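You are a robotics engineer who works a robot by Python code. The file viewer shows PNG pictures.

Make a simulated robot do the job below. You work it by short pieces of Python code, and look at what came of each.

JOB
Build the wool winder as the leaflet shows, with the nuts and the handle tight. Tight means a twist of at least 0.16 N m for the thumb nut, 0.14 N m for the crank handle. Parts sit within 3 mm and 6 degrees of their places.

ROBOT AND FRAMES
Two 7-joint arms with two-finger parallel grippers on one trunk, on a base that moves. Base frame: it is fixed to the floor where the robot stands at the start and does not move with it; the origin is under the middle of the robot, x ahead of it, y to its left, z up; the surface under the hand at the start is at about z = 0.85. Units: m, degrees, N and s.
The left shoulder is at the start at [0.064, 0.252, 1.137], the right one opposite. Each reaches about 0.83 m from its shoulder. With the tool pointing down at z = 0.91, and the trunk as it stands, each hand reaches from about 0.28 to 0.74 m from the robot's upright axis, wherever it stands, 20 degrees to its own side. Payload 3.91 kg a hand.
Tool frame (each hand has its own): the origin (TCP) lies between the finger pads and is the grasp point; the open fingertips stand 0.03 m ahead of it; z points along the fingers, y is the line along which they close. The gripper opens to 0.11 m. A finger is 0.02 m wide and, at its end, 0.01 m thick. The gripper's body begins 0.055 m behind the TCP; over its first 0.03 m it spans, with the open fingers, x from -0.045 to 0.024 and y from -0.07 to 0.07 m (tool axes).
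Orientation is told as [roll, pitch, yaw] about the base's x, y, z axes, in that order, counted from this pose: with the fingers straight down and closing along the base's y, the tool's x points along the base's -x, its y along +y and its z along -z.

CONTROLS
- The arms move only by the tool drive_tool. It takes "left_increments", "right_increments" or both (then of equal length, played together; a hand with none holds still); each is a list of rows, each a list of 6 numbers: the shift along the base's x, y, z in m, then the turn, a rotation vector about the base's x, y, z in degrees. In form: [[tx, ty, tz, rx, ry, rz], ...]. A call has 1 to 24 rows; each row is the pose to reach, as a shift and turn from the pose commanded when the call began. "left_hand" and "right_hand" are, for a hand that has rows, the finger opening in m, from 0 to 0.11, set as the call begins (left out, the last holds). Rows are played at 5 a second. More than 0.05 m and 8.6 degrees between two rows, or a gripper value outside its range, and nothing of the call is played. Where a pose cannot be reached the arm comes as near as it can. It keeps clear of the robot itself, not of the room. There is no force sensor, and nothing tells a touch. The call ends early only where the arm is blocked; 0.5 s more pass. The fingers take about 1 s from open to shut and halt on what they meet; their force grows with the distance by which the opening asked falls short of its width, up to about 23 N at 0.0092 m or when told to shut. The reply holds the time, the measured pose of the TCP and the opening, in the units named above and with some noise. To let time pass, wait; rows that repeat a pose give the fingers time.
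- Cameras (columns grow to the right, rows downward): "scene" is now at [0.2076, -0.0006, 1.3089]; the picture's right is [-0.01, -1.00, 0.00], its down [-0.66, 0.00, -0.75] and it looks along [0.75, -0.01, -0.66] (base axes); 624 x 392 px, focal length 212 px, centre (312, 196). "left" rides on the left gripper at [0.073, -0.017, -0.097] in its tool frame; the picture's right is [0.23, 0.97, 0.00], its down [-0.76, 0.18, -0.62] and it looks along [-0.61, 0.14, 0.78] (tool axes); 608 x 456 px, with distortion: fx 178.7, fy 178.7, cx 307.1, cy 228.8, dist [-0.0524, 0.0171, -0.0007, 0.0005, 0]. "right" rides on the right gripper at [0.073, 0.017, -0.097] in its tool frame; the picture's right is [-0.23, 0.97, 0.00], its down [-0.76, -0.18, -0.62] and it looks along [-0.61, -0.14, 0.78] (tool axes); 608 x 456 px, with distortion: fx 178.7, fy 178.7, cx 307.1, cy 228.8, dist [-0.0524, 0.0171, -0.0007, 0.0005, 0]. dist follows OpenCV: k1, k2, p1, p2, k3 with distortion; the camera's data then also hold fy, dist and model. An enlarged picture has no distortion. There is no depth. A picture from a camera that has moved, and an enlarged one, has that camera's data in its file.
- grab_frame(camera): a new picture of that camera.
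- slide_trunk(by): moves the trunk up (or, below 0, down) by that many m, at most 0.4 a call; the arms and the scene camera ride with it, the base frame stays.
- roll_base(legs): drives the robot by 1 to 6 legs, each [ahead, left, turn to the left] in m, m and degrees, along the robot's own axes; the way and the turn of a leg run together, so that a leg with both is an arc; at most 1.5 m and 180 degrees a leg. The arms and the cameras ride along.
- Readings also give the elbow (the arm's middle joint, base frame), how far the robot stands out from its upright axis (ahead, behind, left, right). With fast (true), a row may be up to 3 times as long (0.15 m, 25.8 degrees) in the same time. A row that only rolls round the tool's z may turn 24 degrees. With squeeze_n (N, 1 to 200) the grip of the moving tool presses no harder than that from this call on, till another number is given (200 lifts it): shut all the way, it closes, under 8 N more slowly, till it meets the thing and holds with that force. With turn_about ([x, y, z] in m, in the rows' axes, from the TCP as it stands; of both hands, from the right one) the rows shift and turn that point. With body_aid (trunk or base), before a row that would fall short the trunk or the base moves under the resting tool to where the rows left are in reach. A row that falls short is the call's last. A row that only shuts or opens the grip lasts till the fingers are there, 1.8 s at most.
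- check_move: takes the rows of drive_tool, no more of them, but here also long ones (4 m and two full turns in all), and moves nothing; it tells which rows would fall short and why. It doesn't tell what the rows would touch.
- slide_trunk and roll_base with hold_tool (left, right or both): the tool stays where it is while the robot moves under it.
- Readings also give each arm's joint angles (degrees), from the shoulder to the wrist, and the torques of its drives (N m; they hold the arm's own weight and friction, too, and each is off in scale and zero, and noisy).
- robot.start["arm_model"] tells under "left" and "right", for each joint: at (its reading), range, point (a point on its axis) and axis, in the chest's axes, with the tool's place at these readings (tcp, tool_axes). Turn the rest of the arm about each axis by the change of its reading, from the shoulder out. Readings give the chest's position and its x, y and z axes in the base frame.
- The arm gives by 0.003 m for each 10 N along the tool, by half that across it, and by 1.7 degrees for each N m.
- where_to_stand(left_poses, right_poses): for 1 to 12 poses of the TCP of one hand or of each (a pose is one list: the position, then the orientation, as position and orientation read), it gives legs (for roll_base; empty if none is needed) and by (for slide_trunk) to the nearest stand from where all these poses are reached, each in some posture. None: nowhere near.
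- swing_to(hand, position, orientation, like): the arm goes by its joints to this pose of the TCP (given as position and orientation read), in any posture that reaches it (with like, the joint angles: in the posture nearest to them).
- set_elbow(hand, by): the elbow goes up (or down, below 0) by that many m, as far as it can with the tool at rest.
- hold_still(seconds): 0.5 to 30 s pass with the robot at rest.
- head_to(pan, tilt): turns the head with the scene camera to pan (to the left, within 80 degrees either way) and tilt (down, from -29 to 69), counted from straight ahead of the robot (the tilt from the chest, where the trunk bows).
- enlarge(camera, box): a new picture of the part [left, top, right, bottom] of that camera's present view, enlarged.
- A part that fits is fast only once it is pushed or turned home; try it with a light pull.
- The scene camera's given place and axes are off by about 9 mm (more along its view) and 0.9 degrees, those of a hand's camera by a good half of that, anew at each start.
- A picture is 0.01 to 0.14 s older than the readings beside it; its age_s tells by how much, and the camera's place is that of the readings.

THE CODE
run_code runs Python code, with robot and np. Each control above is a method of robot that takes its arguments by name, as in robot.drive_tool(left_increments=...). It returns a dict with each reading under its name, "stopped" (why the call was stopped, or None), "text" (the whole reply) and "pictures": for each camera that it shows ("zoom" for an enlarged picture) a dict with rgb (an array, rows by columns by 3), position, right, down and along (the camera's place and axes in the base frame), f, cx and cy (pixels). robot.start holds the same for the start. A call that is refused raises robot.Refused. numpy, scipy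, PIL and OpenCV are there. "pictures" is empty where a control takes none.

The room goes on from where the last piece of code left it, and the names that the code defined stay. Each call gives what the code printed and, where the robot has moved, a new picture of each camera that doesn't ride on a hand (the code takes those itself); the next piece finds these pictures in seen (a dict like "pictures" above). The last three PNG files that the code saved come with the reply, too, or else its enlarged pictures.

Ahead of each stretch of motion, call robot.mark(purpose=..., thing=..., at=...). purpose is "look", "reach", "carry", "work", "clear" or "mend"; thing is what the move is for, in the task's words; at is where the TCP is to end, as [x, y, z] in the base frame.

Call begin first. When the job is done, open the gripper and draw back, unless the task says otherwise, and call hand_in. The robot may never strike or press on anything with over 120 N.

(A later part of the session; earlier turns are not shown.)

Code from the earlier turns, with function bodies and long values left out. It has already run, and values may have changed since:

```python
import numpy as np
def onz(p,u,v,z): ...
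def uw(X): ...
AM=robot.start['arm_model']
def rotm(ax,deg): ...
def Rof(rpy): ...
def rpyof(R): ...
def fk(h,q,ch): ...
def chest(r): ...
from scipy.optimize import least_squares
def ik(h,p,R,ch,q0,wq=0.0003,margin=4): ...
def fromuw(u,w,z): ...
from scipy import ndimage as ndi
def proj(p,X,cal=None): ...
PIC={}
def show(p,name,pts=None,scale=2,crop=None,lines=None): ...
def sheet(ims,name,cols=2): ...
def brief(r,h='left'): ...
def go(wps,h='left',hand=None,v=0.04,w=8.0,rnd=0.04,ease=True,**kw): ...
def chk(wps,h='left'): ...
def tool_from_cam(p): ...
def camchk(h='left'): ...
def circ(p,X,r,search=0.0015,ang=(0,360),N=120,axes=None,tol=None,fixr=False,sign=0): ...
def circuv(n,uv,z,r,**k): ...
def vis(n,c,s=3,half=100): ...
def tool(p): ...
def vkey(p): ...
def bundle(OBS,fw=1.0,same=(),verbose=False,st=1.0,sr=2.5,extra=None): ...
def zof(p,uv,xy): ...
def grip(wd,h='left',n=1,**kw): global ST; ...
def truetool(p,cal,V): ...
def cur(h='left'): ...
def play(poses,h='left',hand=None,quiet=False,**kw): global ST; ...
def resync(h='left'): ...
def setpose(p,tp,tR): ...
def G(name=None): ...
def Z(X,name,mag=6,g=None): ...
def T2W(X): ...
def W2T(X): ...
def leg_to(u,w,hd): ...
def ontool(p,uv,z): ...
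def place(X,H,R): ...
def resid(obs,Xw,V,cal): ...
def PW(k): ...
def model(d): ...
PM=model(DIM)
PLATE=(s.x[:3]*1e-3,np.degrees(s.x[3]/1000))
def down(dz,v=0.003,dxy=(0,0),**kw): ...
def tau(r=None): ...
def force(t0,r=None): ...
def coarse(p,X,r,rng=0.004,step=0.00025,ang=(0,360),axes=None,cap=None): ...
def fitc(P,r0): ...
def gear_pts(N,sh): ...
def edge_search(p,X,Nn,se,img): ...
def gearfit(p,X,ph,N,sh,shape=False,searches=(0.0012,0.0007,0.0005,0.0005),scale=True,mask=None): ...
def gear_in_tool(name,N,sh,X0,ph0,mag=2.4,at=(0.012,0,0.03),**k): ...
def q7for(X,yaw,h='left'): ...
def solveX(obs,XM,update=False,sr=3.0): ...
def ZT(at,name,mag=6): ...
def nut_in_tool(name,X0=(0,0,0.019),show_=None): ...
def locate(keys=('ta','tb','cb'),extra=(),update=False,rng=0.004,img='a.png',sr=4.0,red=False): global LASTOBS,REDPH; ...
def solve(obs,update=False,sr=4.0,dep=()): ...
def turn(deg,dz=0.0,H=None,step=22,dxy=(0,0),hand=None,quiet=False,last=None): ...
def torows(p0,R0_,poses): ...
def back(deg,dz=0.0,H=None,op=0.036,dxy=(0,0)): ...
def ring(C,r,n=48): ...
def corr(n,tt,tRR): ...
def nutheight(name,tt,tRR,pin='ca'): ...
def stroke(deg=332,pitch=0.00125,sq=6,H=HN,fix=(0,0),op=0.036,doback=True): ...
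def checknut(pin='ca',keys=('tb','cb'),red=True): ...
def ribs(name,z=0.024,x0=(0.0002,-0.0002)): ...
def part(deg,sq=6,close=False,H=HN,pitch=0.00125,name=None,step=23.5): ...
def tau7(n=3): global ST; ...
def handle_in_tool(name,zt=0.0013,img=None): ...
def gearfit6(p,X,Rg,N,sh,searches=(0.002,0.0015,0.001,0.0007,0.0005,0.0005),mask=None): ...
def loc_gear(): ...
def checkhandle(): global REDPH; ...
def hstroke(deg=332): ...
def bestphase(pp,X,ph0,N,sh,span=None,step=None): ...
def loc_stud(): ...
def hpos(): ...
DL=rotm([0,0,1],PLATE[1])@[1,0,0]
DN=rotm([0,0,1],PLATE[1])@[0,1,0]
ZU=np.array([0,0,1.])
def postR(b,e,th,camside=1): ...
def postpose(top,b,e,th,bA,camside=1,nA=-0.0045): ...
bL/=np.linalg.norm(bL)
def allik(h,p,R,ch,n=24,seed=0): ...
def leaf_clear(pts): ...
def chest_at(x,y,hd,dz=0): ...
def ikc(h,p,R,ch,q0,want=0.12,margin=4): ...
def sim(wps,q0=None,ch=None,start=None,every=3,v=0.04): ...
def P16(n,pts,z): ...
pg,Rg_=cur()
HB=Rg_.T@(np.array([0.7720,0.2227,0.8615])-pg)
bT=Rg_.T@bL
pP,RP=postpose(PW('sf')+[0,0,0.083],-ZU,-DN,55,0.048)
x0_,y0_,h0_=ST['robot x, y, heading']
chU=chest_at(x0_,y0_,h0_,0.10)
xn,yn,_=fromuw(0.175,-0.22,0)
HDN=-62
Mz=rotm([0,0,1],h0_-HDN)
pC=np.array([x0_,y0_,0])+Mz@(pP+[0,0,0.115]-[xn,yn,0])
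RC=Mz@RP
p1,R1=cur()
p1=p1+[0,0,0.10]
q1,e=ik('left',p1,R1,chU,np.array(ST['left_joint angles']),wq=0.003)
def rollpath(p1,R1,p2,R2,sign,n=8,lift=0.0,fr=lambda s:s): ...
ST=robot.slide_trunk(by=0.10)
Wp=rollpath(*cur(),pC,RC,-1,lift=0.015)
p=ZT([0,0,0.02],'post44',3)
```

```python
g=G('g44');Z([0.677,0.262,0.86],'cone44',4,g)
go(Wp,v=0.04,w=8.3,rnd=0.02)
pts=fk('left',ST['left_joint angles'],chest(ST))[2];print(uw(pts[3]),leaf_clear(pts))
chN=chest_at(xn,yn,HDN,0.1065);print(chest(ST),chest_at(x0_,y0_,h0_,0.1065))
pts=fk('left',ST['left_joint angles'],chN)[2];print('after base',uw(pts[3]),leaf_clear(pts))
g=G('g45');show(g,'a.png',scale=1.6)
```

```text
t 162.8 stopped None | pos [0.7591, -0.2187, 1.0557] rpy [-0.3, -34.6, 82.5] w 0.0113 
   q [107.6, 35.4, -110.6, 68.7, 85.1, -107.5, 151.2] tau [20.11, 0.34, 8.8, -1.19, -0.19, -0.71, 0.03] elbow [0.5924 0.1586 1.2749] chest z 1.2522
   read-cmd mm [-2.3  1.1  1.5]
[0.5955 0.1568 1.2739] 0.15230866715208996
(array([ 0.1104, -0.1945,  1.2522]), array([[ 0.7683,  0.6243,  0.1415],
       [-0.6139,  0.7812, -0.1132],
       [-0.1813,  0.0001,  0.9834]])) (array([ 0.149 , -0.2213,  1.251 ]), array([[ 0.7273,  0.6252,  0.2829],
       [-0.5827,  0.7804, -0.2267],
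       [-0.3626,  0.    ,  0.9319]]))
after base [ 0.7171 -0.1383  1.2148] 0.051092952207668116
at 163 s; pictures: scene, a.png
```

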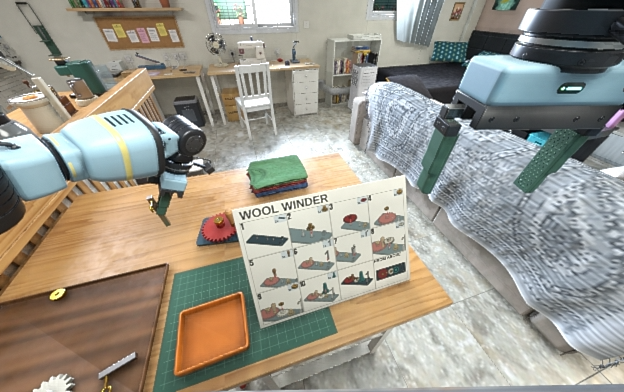

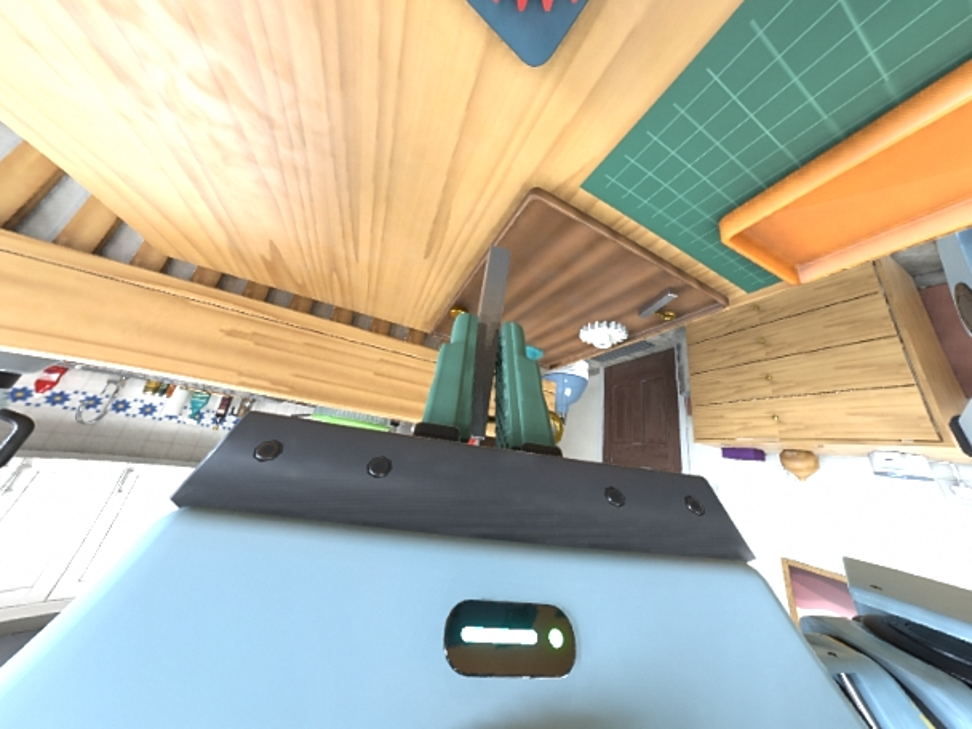

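```python
def chest_mv(x,y,hd,st=None):
    st=st or ST;x0,y0,h0=st['robot x, y, heading'];cp,cR=chest(st);M=rotm([0,0,1],hd-h0)
    return np.array([x,y,0])+M@(cp-[x0,y0,0]),M@cR
qn=np.array(ST['left_joint angles'])
for (u_,w_,hd) in [(0.175,-0.22,-62),(0.175,-0.24,-62),(0.175,-0.26,-60),(0.175,-0.22,-66)]:
    x,y,_=fromuw(u_,w_,0);ch=chest_mv(x,y,hd)
    p_,R_,pts,_=fk('left',qn,ch);print(u_,w_,hd,'rigid: tcp',p_.round(3),rpyof(R_).round(),'elbow',uw(pts[3]).round(3),'clear',round(leaf_clear(pts),3))
    for zz in (0,0.03):
        q,e,cl_,pts=ikc('left',pP+[0,0,zz],RP,ch,qn,want=0.10)
        print('   ',zz,q.round(),round(e,2),round(cl_,3),uw(pts[3]).round(3))
    sim([(pP,RP)],q0=qn,ch=ch,start=(p_,R_),every=10)
```

```text
0.175 -0.22 -62 rigid: tcp [ 0.673 -0.545  1.054] [ -0. -35.  59.] elbow [ 0.681 -0.11   1.274] clear 0.103
    0 [ 108.   23. -143.   61.  106.  -82.  151.] 0.01 0.058 [ 0.663 -0.17   1.266]
    0.03 [ 111.   25. -140.   64.  104.  -86.  151.] 0.01 0.075 [ 0.667 -0.158  1.281]
0 [ 0.819 -0.282  1.016] [ 104.   35. -111.   67.   84. -104.  152.] 0.0 elbow [ 0.681 -0.115  1.255] wrist [ 0.798 -0.388  1.172] leaf 0.082
2 [ 0.82  -0.282  0.939] [  96.   31. -113.   61.   82.  -97.  152.] 0.0 elbow [ 0.675 -0.132  1.214] wrist [ 0.799 -0.389  1.095] leaf 0.038
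0.175 -0.24 -62 rigid: tcp [ 0.666 -0.564  1.054] [ -0. -35.  59.] elbow [ 0.681 -0.13   1.274] clear 0.101
    0 [ 109.   26. -143.   65.  104.  -82.  152.] 0.0 0.063 [ 0.67  -0.172  1.272]
    0.03 [ 113.   27. -143.   68.  104.  -84.  152.] 0.0 0.079 [ 0.67  -0.164  1.293]
0 [ 0.819 -0.295  1.016] [ 104.   36. -112.   69.   84. -104.  152.] 0.0 elbow [ 0.682 -0.128  1.256] wrist [ 0.798 -0.402  1.172] leaf 0.083
2 [ 0.82  -0.282  0.939] [  97.   35. -113.   65.   82.  -97.  153.] 0.0 elbow [ 0.68  -0.131  1.218] wrist [ 0.799 -0.389  1.095] leaf 0.043
0.175 -0.26 -60 rigid: tcp [ 0.669 -0.562  1.054] [ -0. -35.  61.] elbow [ 0.677 -0.132  1.274] clear 0.101
    0 [ 110.   26. -143.   66.  103.  -81.  152.] 0.02 0.062 [ 0.667 -0.174  1.274]
    0.03 [ 113.   28. -141.   69.  102.  -84.  152.] 0.01 0.078 [ 0.668 -0.164  1.291]
0 [ 0.821 -0.294  1.016] [ 104.   36. -112.   69.   84. -104.  152.] 0.0 elbow [ 0.678 -0.131  1.256] wrist [ 0.802 -0.401  1.172] leaf 0.082
2 [ 0.82  -0.282  0.939] [  97.   35. -114.   66.   81.  -96.  152.] 0.0 elbow [ 0.676 -0.134  1.219] wrist [ 0.799 -0.389  1.095] leaf 0.041
0.175 -0.22 -66 rigid: tcp [ 0.652 -0.585  1.054] [ -0. -35.  55.] elbow [ 0.687 -0.145  1.274] clear 0.1
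    0 [ 110.   30. -143.   67.  104.  -82.  154.] 0.0 0.068 [ 0.681 -0.167  1.274]
    0.03 [ 112.   33. -138.   70.  100.  -87.  155.] 0.01 0.082 [ 0.685 -0.151  1.285]
0 [ 0.815 -0.316  1.026] [ 105.   37. -111.   69.   84. -105.  153.] 0.0 elbow [ 0.69  -0.139  1.261] wrist [ 0.788 -0.421  1.182] leaf 0.089
3 [ 0.82  -0.282  0.939] [  97.   38. -113.   67.   82.  -97.  155.] 0.0 elbow [ 0.692 -0.127  1.219] wrist [ 0.799 -0.389  1.095] leaf 0.05
at 163 s; pictures: none, as the robot has not moved
```

```python
ST=robot.set_elbow(hand='left',by=0.06);brief(ST,'left')
xn,yn,_=fromuw(0.175,-0.225,0);HDN=-64
p_,R_,pts,_=fk('left',ST['left_joint angles'],chest_mv(xn,yn,HDN));print(p_,leaf_clear(pts))
lg=leg_to(0.175,-0.225,HDN);print(lg)
if leaf_clear(pts)>0.09:
    ST=robot.roll_base(legs=[lg]);brief(ST,'left');print(ST['robot x, y, heading'],uw(np.r_[ST['robot x, y, heading'][:2],0]));resync()
    g=G('g46');show(g,'a.png',scale=1.6,pts=proj(g,np.array([PW(k) for k in PM])))
```

```text
t 164.2 stopped None | pos [0.7604, -0.2192, 1.0541] rpy [-0.2, -34.6, 82.8] w 0.0114 
   q [121.1, 27.6, -139.1, 68.5, 106.0, -92.9, 149.8] tau [19.71, -0.46, 6.55, -3.02, -0.33, -0.92, -0.02] elbow [0.587  0.1255 1.3329] chest z 1.2513
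[ 0.6612 -0.5674  1.0543] 0.11286251545242941
[0.04251535366570356, -0.06879041882273154, -25.299999999999997]
t 166.1 stopped None | pos [0.6594, -0.5727, 1.0545] rpy [-0.1, -34.5, 57.0] w 0.0114 
   q [121.1, 27.6, -139.1, 68.5, 105.9, -93.0, 149.8] tau [20.67, -0.9, 6.75, -2.77, -0.22, -0.72, -0.01] elbow [ 0.6651 -0.1631  1.3313] chest z 1.2515
[0.0841, -0.2728, -64.3] [ 0.1724 -0.2277  0.    ]
sync [ 0.6589 -0.5731  1.0543] [ -0.06 -34.54  56.97]
at 166 s; pictures: scene, a.png
```

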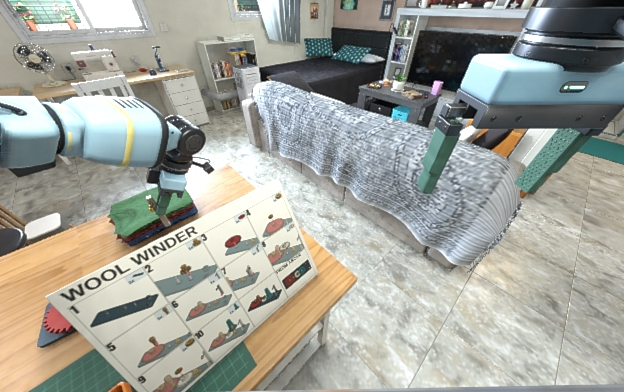

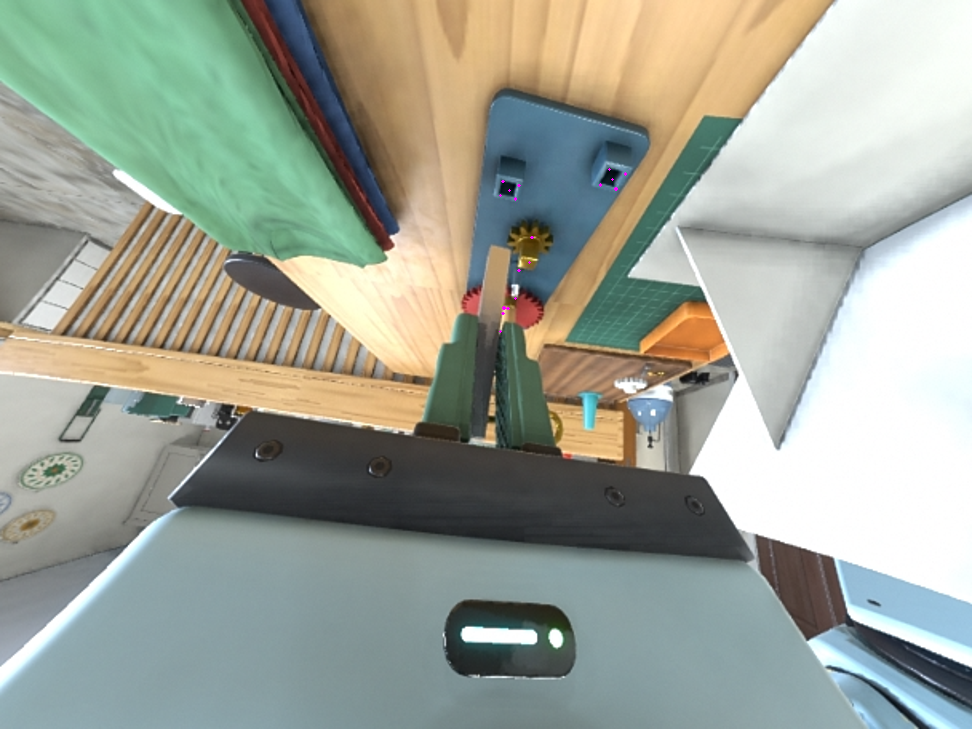

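```python
g=G();ims=[]
for k in ('sf','sn'):
    p=Z(PW(k),k+'46',6,g);ims.append(show(p,None,scale=1.3,pts=proj(p,np.array([PW(k+str(i)) for i in range(4)]))))
p=Z(PW('tc'),'tc46',6,g);ims.append(show(p,None,scale=1.3,pts=proj(p,np.array([PW('tc'),PW('tb'),PW('cb')]))))
sheet(ims,'a.png',2)
for k in ('sf','sn'): print(k,proj(PIC[k+'46'],np.array([PW(k+str(i)) for i in range(4)])).round(1))
```

```text
sf [[335.7 212. ]
 [322.2 261.7]
 [268.1 248.6]
 [278.7 197.9]]
sn [[349.7 208.1]
 [313.2 264.6]
 [256.8 250.1]
 [290.1 192.4]]
at 166 s; pictures: a.png
```

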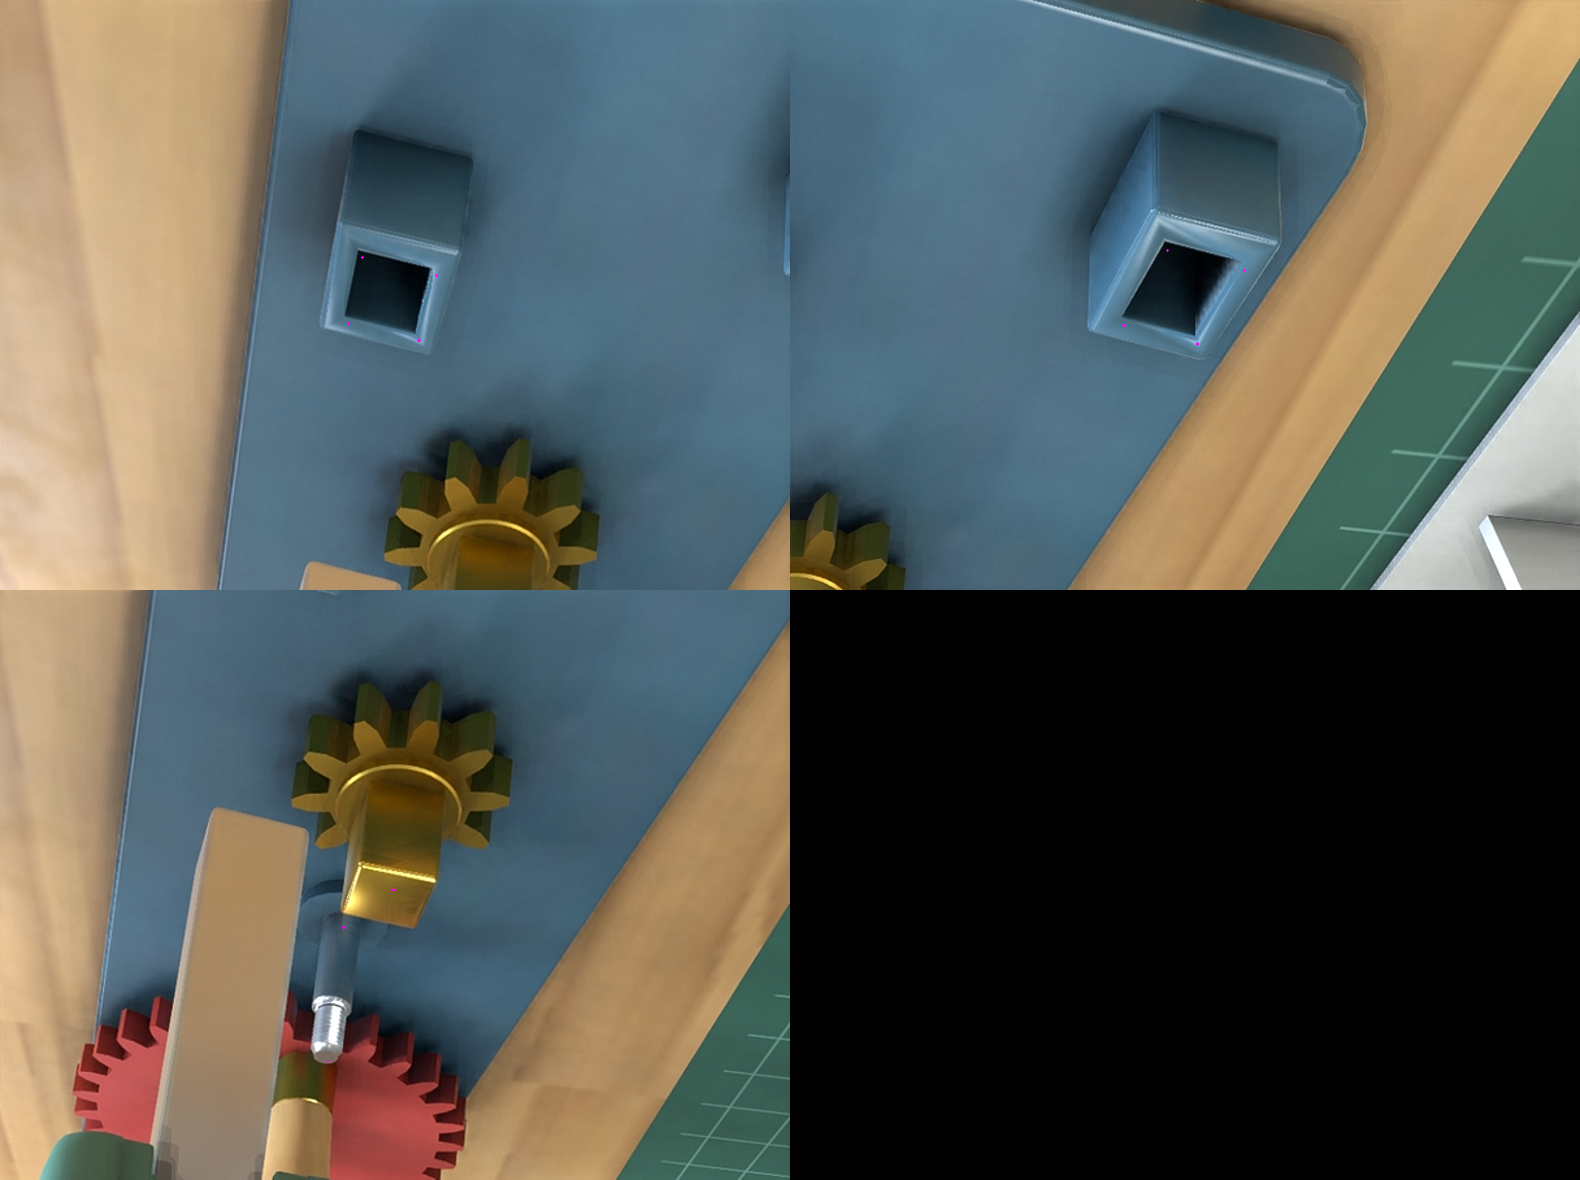

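```python
def sqfit(n,X,yaw,a,searches=(0.0025,0.001,0.0005),edges=(0,1,2,3),size=True,ts=np.linspace(-0.75,0.75,13),mask=None):
    p=PIC[n] if isinstance(n,str) else n;img=ndi.gaussian_filter(p['rgb'].astype(float),(0.6,0.6,0));x=np.r_[X[0]*1e3,X[1]*1e3,yaw,a*1e3]
    def mod(x):
        P=[];N=[]
        for k in edges:
            M=rotm([0,0,1],x[2]+90*k)
            for t in ts: P.append(np.r_[x[:2]*1e-3,X[2]]+M@[x[3]/2e3,t*x[3]/2e3,0]);N.append(M[:,0])
        return np.array(P),np.array(N)
    free=[0,1,2]+([3] if size else [])
    for se in searches:
        P,N=mod(x);d,ok=edge_search(p,P,N,se,img);E=P+d[:,None]*N
        if mask is not None: ok&=mask(P)
        def f(y):
            z=x.copy();z[free]=y;P2,N2=mod(z);return np.r_[((E-P2)*N2).sum(1)[ok]*1e3,(y-x[free])*0.03]
        s=least_squares(f,x[free],loss='cauchy',f_scale=0.1);x[free]=s.x
    C=np.r_[x[:2]*1e-3,X[2]];M=rotm([0,0,1],x[2]);cs_=np.array([C+M@[sx*x[3]/2e3,sy*x[3]/2e3,0] for sx,sy in ((1,-1),(-1,-1),(-1,1),(1,1))])
    r=s.fun[:ok.sum()];print('square',C.round(4),'yaw %.2f size %.2f n %d/%d'%(x[2],x[3],(abs(r)<0.15).sum(),len(P)))
    return dict(X=C,yaw=x[2],a=x[3]*1e-3,uv=proj(p,cs_),pts=proj(p,E[ok]),c=proj(p,C))
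obs=[];ims=[]
for k in ('sf','sn'):
    f=sqfit(k+'46',PW(k)+DL*0.0015+DN*0.0005,PLATE[1],0.0127,(0.0012,0.0006,0.0004));obs+=[(k+'46',k+str(i),*f['uv'][i]) for i in range(4)];ims.append(show(k+'46',None,pts=f['pts'],scale=3,crop=(200,130,400,300)))
obs.append(('tc46','tb',(325.5+.5)/1.3-.5,(1050-590+.5)/1.3-.5))
sheet(ims,'a.png',2)
tt,tRR=solve(obs);print(rpyof(tRR),rpyof(cur()[1]))
tt2,tRR2=solve(obs[:8],sr=1.0)
```

```text
square [ 0.685  -0.5284  0.8854] yaw -120.91 size 12.50 n 52/52
square [ 0.6082 -0.517   0.8854] yaw -120.98 size 12.59 n 44/52
seen-cmd mm [-0.89 -1.63 -0.57] deg [ 1.02 -0.15 -0.02] res [0.15, 0.11, 0.07, 0.05, 0.04, 0.05, 0.11, 0.06, 0.19]
[  0.4675 -35.4782  56.6545] [ -0.0578 -34.5419  56.974 ]
seen-cmd mm [-0.4   1.42  0.21] deg [ 0.01  0.01 -0.01] res [0.15, 0.11, 0.1, 0.12, 0.05, 0.07, 0.09, 0.05]
at 166 s; pictures: a.png
```

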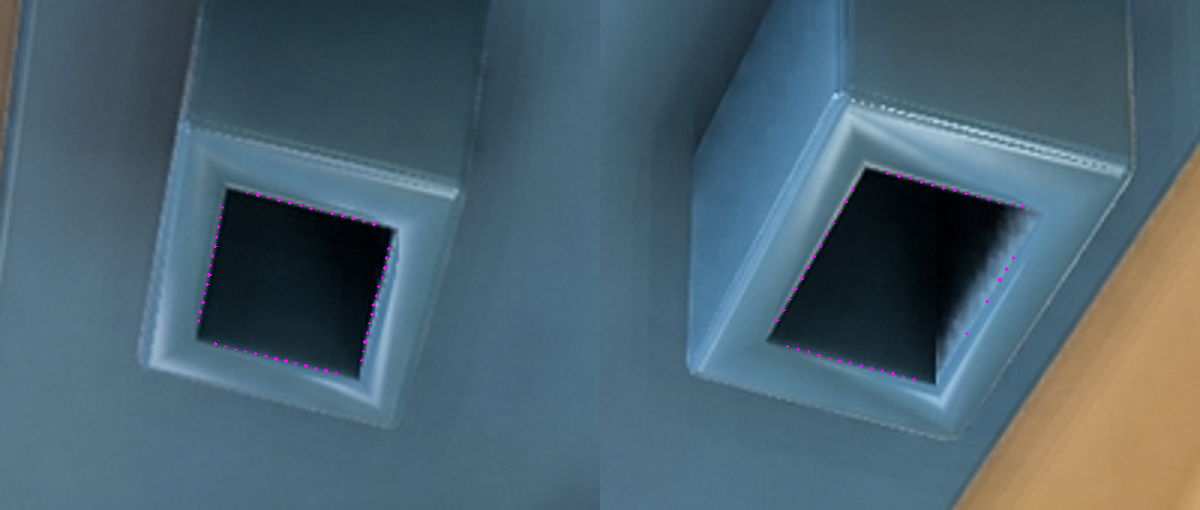

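```python
SF=np.array([0.685,-0.5284,0.8854])
RP=Rof([0,-35,59.0]);pA=place(SF+[0,0,0.010],HB,RP)
robot.mark(purpose='carry',thing='long yarn guide post',at=(pA-[0,0,0.031]).tolist())
go([(pA+[0,0,0.03],RP),(pA,RP)],v=0.02,rnd=0.02)
pts=fk('left',ST['left_joint angles'],chest(ST))[2];print(uw(pts[3]),leaf_clear(pts))
g=G('g47');show(g,'a.png',scale=1.6)
p=Z(SF+[0,0,0.003],'sf47',6,g);Z(PW('sn'),'sn47',6,g);show(p,'b.png',scale=2)
```

```text
t 168.1 stopped None | pos [0.6739, -0.5467, 0.9731] rpy [-0.2, -35.0, 59.0] w 0.0114 
   q [106.9, 34.8, -126.2, 68.2, 92.0, -93.6, 154.2] tau [20.23, 0.15, 7.27, -1.74, -0.21, -0.88, 0.04] elbow [ 0.6834 -0.1396  1.2591] chest z 1.2511
   read-cmd mm [-0.9 -1.3  0.2]
[ 0.6851 -0.1368  1.2617] 0.07500451186270901
at 168 s; pictures: scene, a.png, b.png
```

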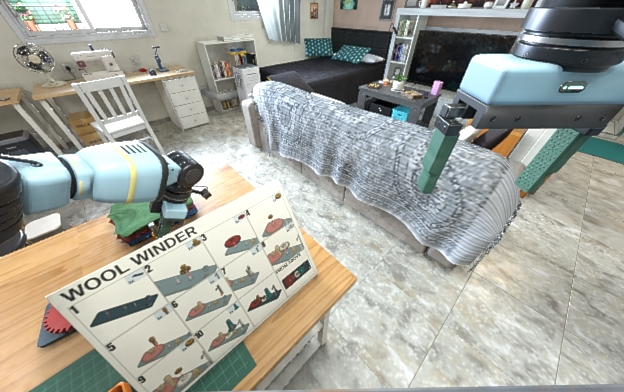

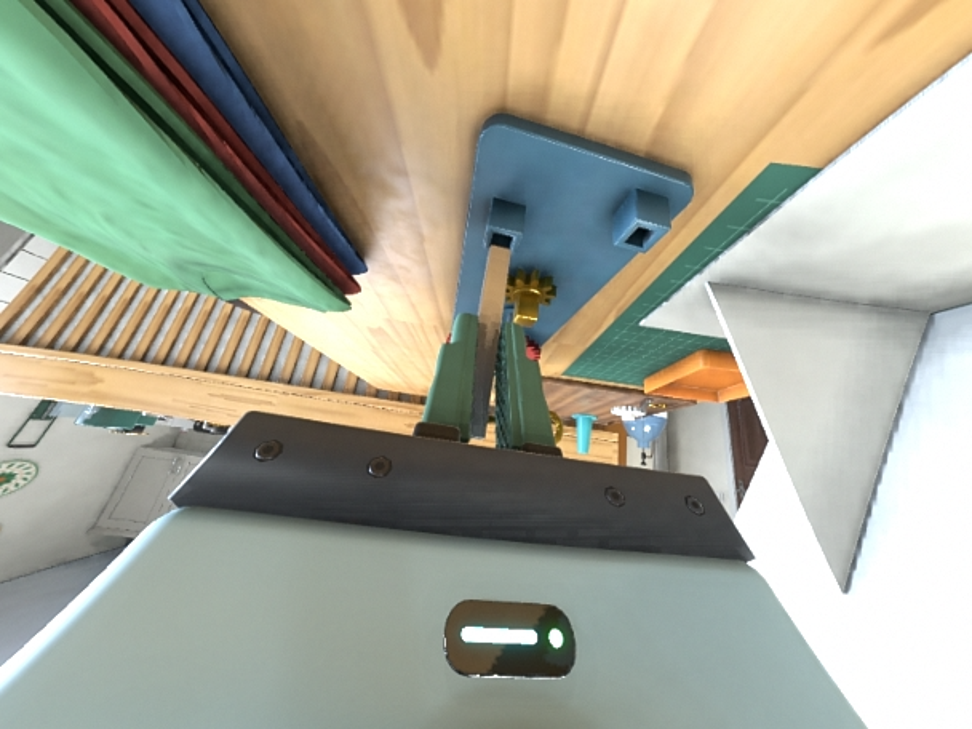

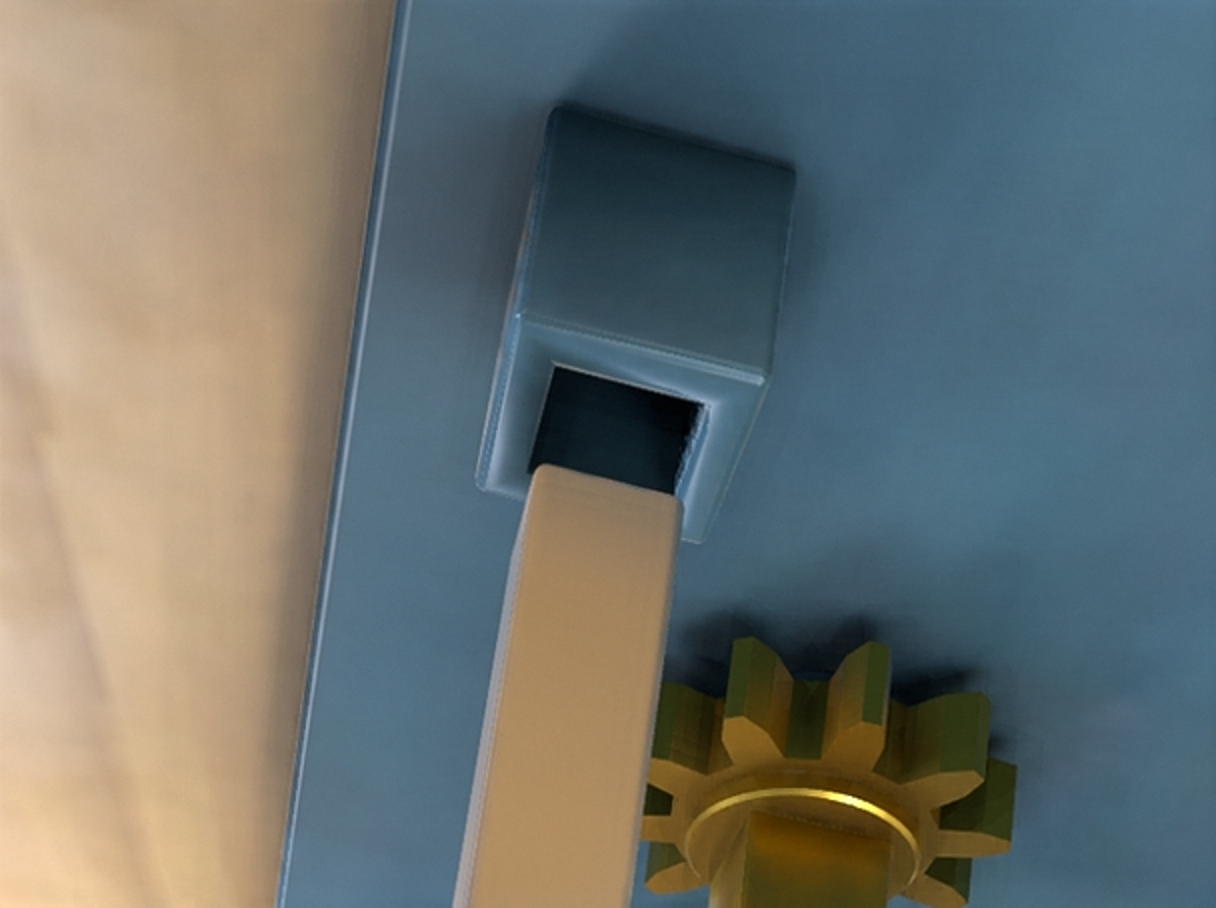

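```python
def sockpose(sfx,keys=('sf','sn'),edges={'sf':(0,1,3),'sn':(0,1,2,3)},names=None,guess=None,extra=[],sr=3.0):
    obs=[];ims=[];F={}
    for k in keys:
        n=k+sfx;X=(guess or {}).get(k,PW(k)+OFFS)
        f=sqfit(n,X,PLATE[1],0.01255,(0.0015,0.0007,0.0004),edges=edges[k],ts=np.linspace(-0.7,0.7,13));F[k]=f
        obs+=[(n,k+str(i),*f['uv'][i]) for i in range(4)];ims.append(show(n,None,pts=f['pts'],scale=2.5,crop=(180,110,430,340)))
    sheet(ims,'a.png',2);return F,obs
OFFS=SF-PW('sf')
F,obs=sockpose('47')
tt,tRR=solve(obs,sr=2.0);print(rpyof(tRR))
p=PIC['sf47'];pc,Rc_=cur()
for dz in (0.009,0.010,0.011,0.012):
    c=np.array([onz(p,(x+.5)/2-.5,(y+.5)/2-.5,SF[2]+dz) for x,y in ((534.5,462),(685,498))]);m=c.mean(0)-DL*0.006
    print(dz,'w',np.linalg.norm(c[0]-c[1])*1000,'yaw',np.degrees(np.arctan2(*(c[0]-c[1])[1::-1])),'off DL,DN',((m-F['sf']['X'])@DL*1000).round(2),((m-F['sf']['X'])@DN*1000).round(2),'in tool',(Rc_.T@(m-pc)).round(4))
print(HB,np.degrees(np.arctan2(DN[1],DN[0])))
```

```text
square [ 0.6852 -0.5273  0.8854] yaw -120.92 size 12.34 n 35/39
square [ 0.6088 -0.5158  0.8854] yaw -121.15 size 12.52 n 41/52
seen-cmd mm [-0.95 -0.4   0.72] deg [ 0.05 -0.06  0.04] res [0.21, 0.18, 0.15, 0.13, 0.06, 0.04, 0.1, 0.07]
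[ -0.0369 -35.0728  59.057 ]
0.009 w 12.063639205942268 yaw -30.339663838018698 off DL,DN -0.2 0.44 in tool [ 0.0278 -0.      0.0764]
0.01 w 11.956773922597728 yaw -30.3396638380191 off DL,DN 0.98 0.58 in tool [ 0.0282 -0.0002  0.0749]
0.011 w 11.849908639253133 yaw -30.339663838019042 off DL,DN 2.16 0.71 in tool [ 0.0285 -0.0003  0.0734]
0.012 w 11.74304335590854 yaw -30.339663838018986 off DL,DN 3.33 0.85 in tool [ 0.0289 -0.0004  0.072 ]
[0.0282 0.     0.0749] -31.03388596469139
at 168 s; pictures: a.png
```

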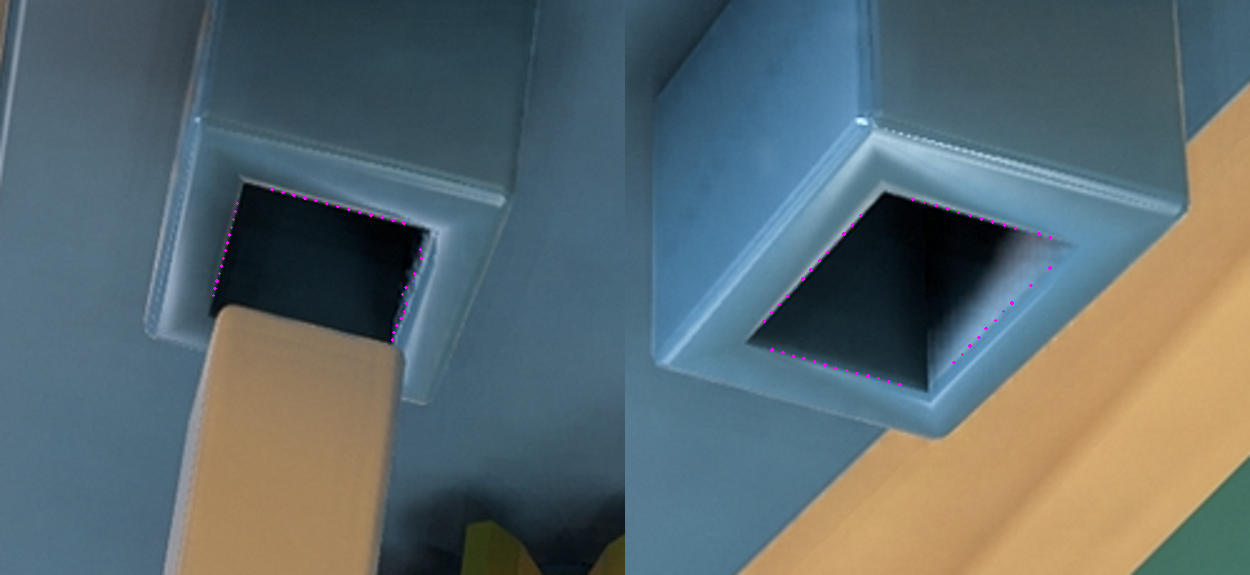

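```python
pc,Rc_=cur();B0=pc+Rc_@HB;Rn=rotm([0,0,1],-0.4)@Rc_
go([(place(B0-DL*0.0009-DN*0.00045-[0,0,0.0085],HB,Rn),Rn)],v=0.005,ease=False);t0=tau()
g=G();p=Z(SF,'sf48',6,g);Z(PW('sn'),'sn48',6,g);show(p,'b.png',scale=4,crop=(180,110,430,340))
```

```text
t 169.0 stopped None | pos [0.6745, -0.5452, 0.9637] rpy [-0.2, -35.0, 58.5] w 0.0114 
   q [106.1, 34.9, -126.2, 68.3, 91.4, -92.7, 154.1] tau [20.17, 0.33, 7.15, -1.74, -0.22, -0.84, 0.02] elbow [ 0.6843 -0.1343  1.2589] chest z 1.2511
   read-cmd mm [-0.2 -0.8 -0.7]
at 169 s; pictures: scene, b.png
```

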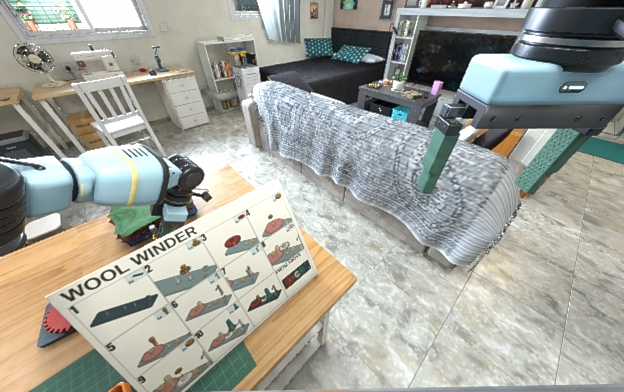

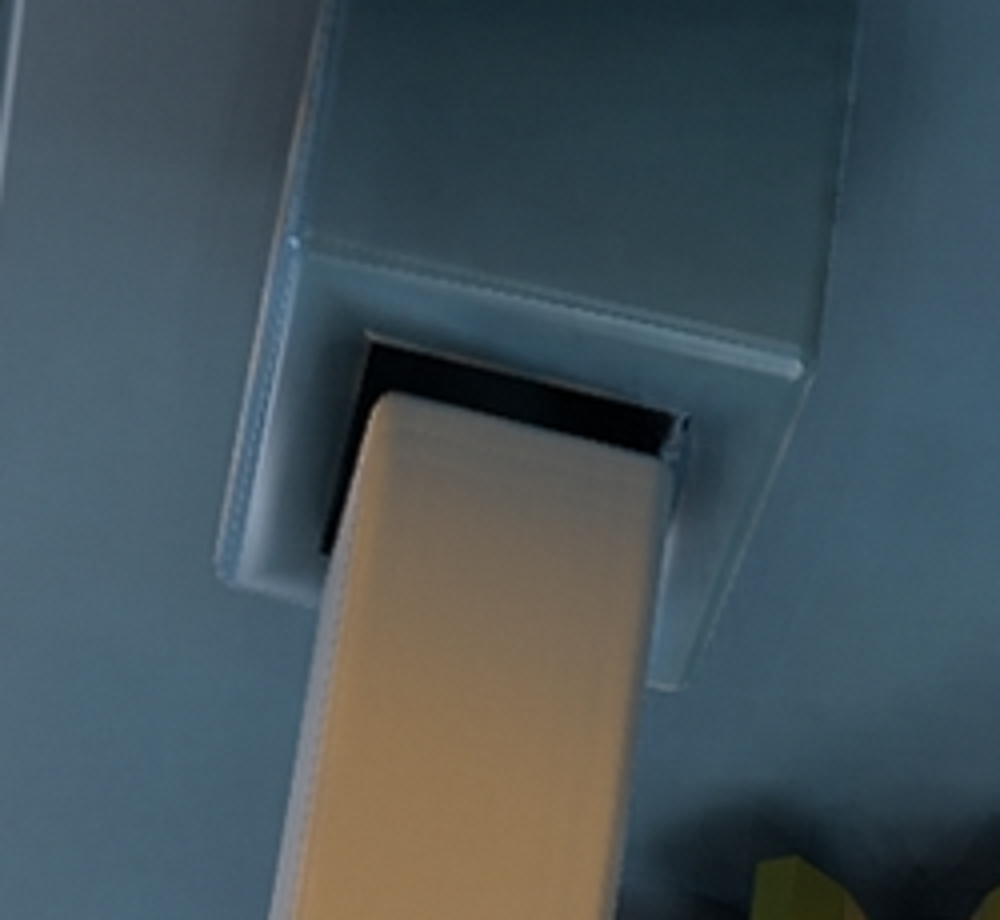

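```python
def C4(n,pts,z,crop=(180,110),s=4): return np.array([onz(PIC[n],(x+.5)/s-.5+crop[0],(y+.5)/s-.5+crop[1],z) for x,y in pts])
sk=C4('sf48',[(369.5,339),(692,412),(321,551)],SF[2]);print(np.linalg.norm(sk[0]-sk[1]),np.linalg.norm(sk[0]-sk[2]));sc=(sk[1]+sk[2])/2;print(sc)
for dz in (0,0.0005,0.001,0.0015,0.002):
    c=C4('sf48',[(378,387),(676,461)],SF[2]+dz);m=c.mean(0)-DL*0.006
    print(dz,'w',(np.linalg.norm(c[0]-c[1])*1000).round(2),'off DL,DN',((m-sc)@DL*1000).round(2),((m-sc)@DN*1000).round(2),'in tool',(cur()[1].T@(m-cur()[0])).round(4))
F,obs=sockpose('48',keys=('sn',),guess={'sn':np.array([0.6088,-0.5158,0.8854])})
pp_=proj(PIC['sf48'],sk);obs+=[('sf48','sf3',*pp_[0]),('sf48','sf0',*pp_[1]),('sf48','sf2',*pp_[2])];tt,tRR=solve(obs,sr=1.0)
```

```text
0.012686023278135335 0.012536605511494362
[ 0.6849 -0.528   0.8854]
0 w 11.99 off DL,DN -2.36 -0.32 in tool [0.0276 0.0002 0.0771]
0.0005 w 11.93 off DL,DN -1.77 -0.26 in tool [0.0278 0.0001 0.0764]
0.001 w 11.88 off DL,DN -1.18 -0.19 in tool [0.028  0.     0.0756]
0.0015 w 11.83 off DL,DN -0.59 -0.13 in tool [ 0.0282 -0.      0.0749]
0.002 w 11.77 off DL,DN -0.01 -0.06 in tool [ 0.0284 -0.0001  0.0741]
square [ 0.6086 -0.5167  0.8854] yaw -121.15 size 12.56 n 40/52
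seen-cmd mm [-0.64  0.46  0.64] deg [ 0.01  0.01 -0.02] res [0.04, 0.04, 0.05, 0.04, 0.14, 0.11, 0.12]
at 169 s; pictures: a.png
```

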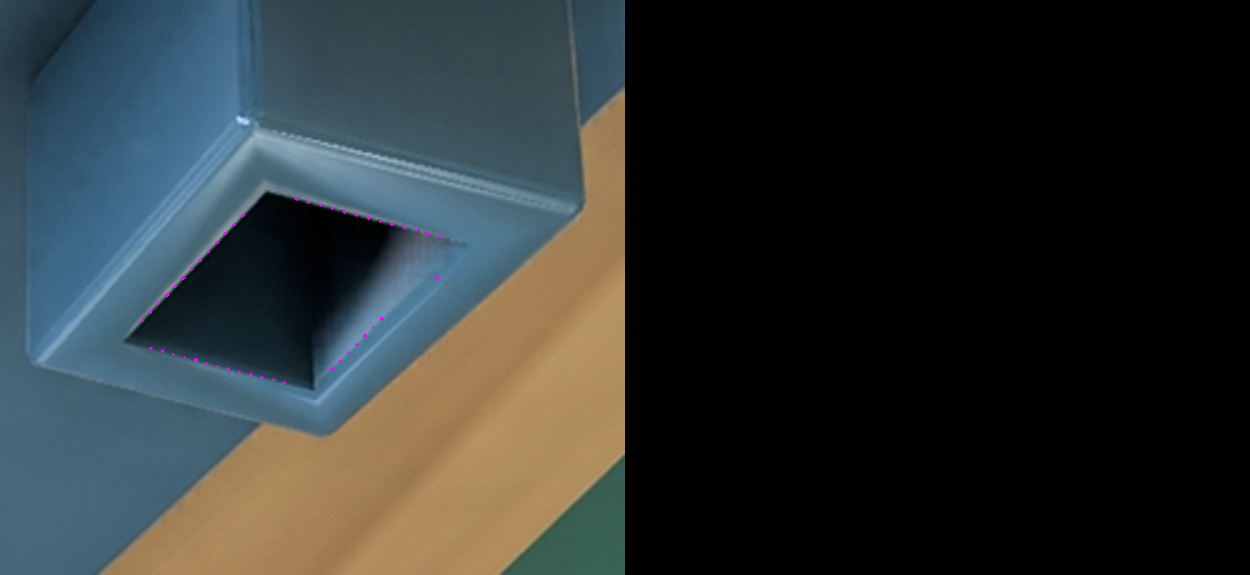

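```python
down(0.005,v=0.003);force(t0)
g=G();p=Z(SF,'sf49',6,g);show(p,'b.png',scale=4,crop=(180,110,430,340))
```

```text
t 169.6 stopped None | pos [0.6747, -0.546, 0.96] rpy [-0.1, -35.1, 58.6] w 0.0114 
   q [105.5, 34.7, -126.1, 68.0, 91.2, -92.5, 154.2] tau [19.18, -0.38, 7.3, -1.8, -0.13, -0.59, 0.06] elbow [ 0.6879 -0.1386  1.2565] chest z 1.2511
   read-cmd mm [-0.  -1.6  0.6]
   force of hand on world N [-0.1 -1.8 -2. ] moment [ 0.19 -0.03  0.11]
at 170 s; pictures: scene, b.png
```

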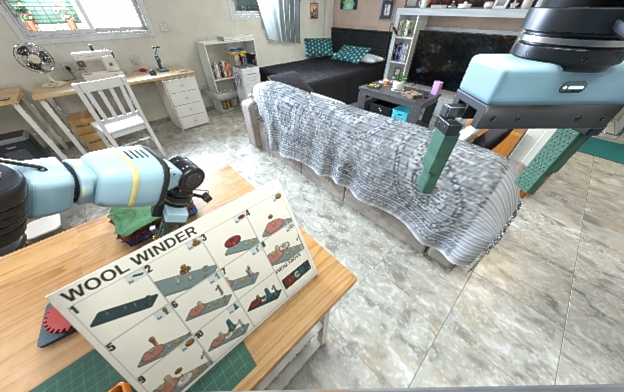

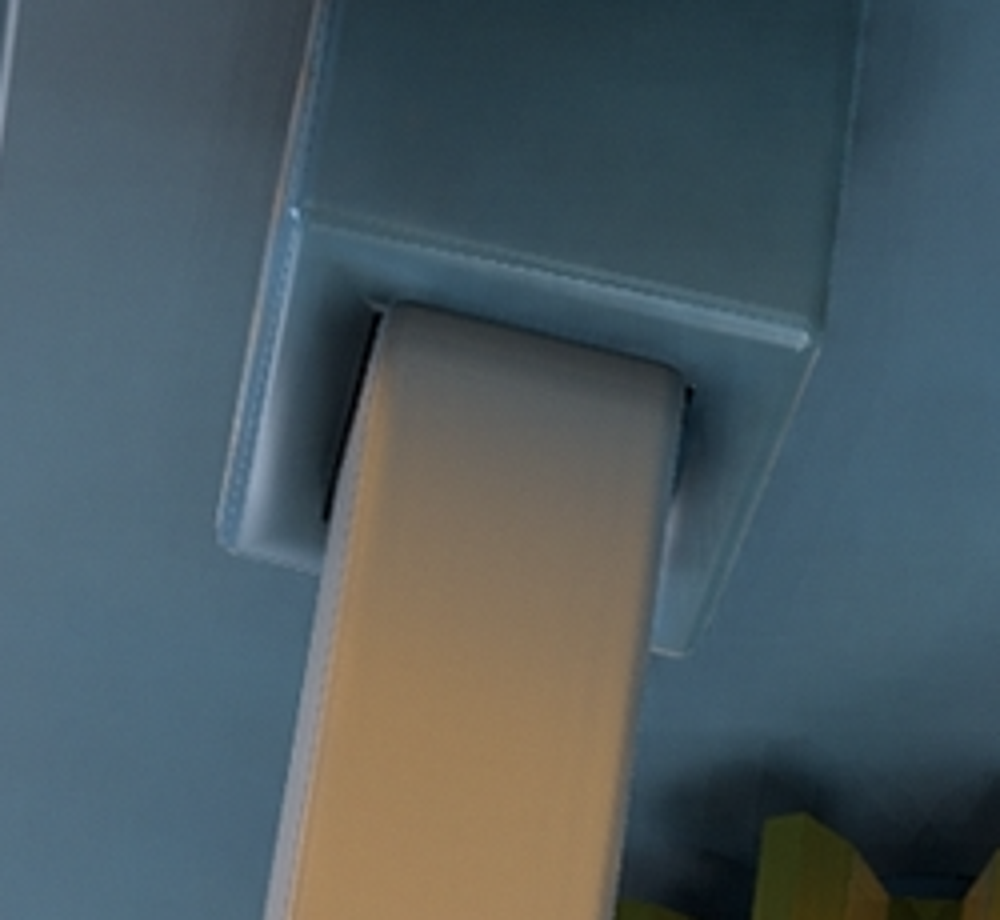

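```python
sk=C4('sf49',[(371,307),(696,383),(324,520)],SF[2]);print(np.linalg.norm(sk[0]-sk[1]),np.linalg.norm(sk[0]-sk[2]));sc=(sk[1]+sk[2])/2;print(sc)
for dz in (-0.004,-0.003,-0.002,-0.001,0):
    c=C4('sf49',[(385,297),(686,371)],SF[2]+dz);m=c.mean(0)-DL*0.006
    print(dz,'w',(np.linalg.norm(c[0]-c[1])*1000).round(2),'off DL,DN',((m-sc)@DL*1000).round(2),((m-sc)@DN*1000).round(2),'in tool',(cur()[1].T@(m-cur()[0])).round(4))
Z(PW('sn'),'sn49',6,g)
F,obs=sockpose('49',keys=('sn',),guess={'sn':np.array([0.6086,-0.5167,0.8854])+DL*0.002})
pp_=proj(PIC['sf49'],sk);obs+=[('sf49','sf3',*pp_[0]),('sf49','sf0',*pp_[1]),('sf49','sf2',*pp_[2])];tt,tRR=solve(obs,sr=1.0)
p=ZT([0,0,0.02],'post49',3);show(p,'b.png',scale=1.6)
```

```text
0.012485011303079404 0.012521529881079373
[ 0.6838 -0.5301  0.8854]
-0.004 w 11.99 off DL,DN -3.86 -0.31 in tool [0.0278 0.     0.0758]
-0.003 w 11.88 off DL,DN -2.68 -0.18 in tool [ 0.0282 -0.0001  0.0743]
-0.002 w 11.77 off DL,DN -1.5 -0.05 in tool [ 0.0285 -0.0003  0.0728]
-0.001 w 11.67 off DL,DN -0.32 0.07 in tool [ 0.0289 -0.0004  0.0713]
0 w 11.56 off DL,DN 0.85 0.2 in tool [ 0.0293 -0.0005  0.0698]
square [ 0.608  -0.5186  0.8854] yaw -121.00 size 12.39 n 34/52
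seen-cmd mm [-0.01  1.71  1.31] deg [-0.   -0.06  0.03] res [0.12, 0.04, 0.14, 0.12, 0.1, 0.19, 0.21]
at 170 s; pictures: a.png, b.png
```

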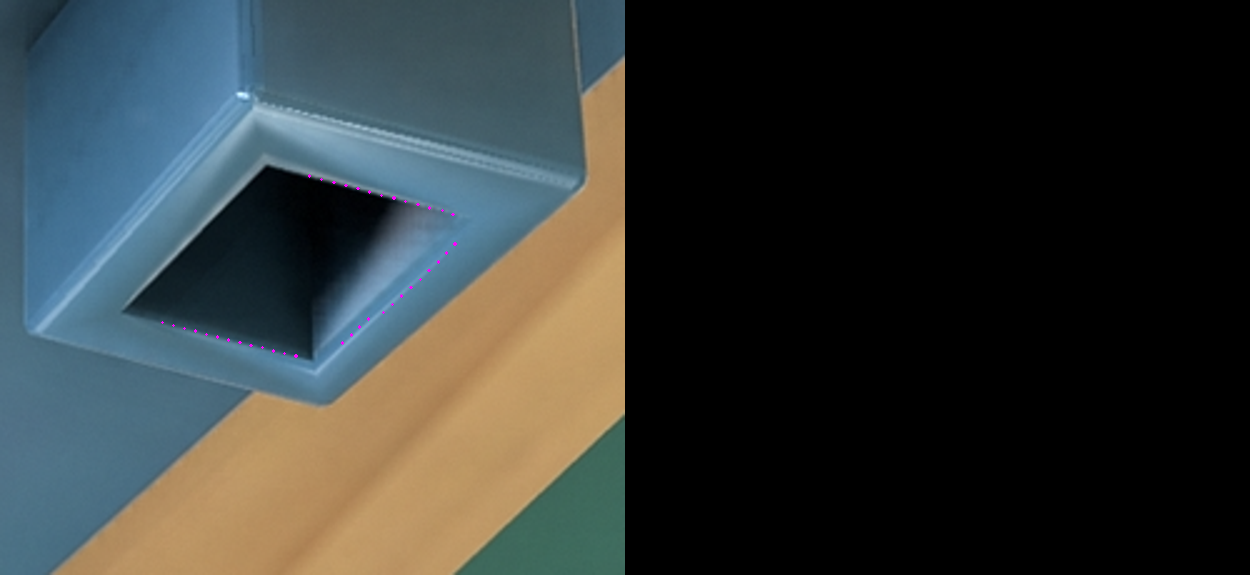

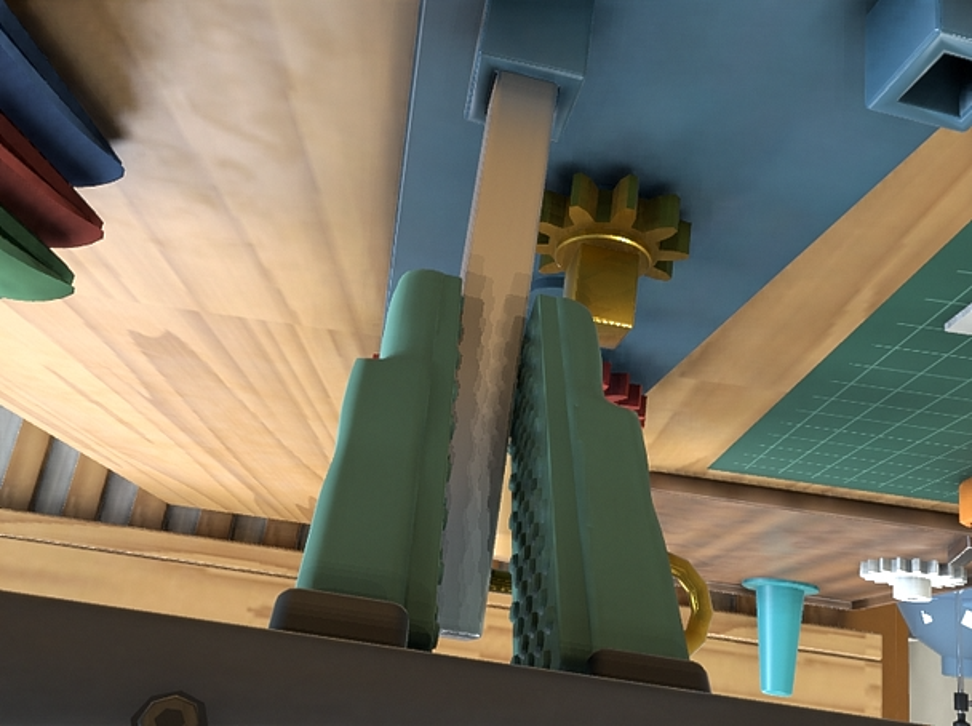

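```python
pc,Rc_=cur()
play([(pc+[0,0,0.001]-DL*0.0007-DN*0.0001,Rc_),(pc+[0,0,0.001]-DL*0.0014-DN*0.0002,Rc_),(pc-[0,0,0.0005]-DL*0.0014-DN*0.0002,Rc_)]);force(t0)
g=G();p=Z(SF,'sf50',6,g);show(p,'b.png',scale=4,crop=(180,110,430,340))
```

```text
t 170.5 stopped None | pos [0.6755, -0.5439, 0.9592] rpy [-0.2, -35.0, 58.5] w 0.0114 
   q [105.4, 35.1, -126.1, 68.2, 91.1, -92.2, 154.2] tau [19.44, -0.19, 7.5, -1.92, -0.23, -0.78, 0.09] elbow [ 0.6871 -0.1354  1.2543] chest z 1.2511
   read-cmd mm [ 0.2 -0.8  0.3]
   force of hand on world N [-0.1 -1.5 -1. ] moment [ 0.21 -0.08  0.12]
at 170 s; pictures: scene, b.png
```

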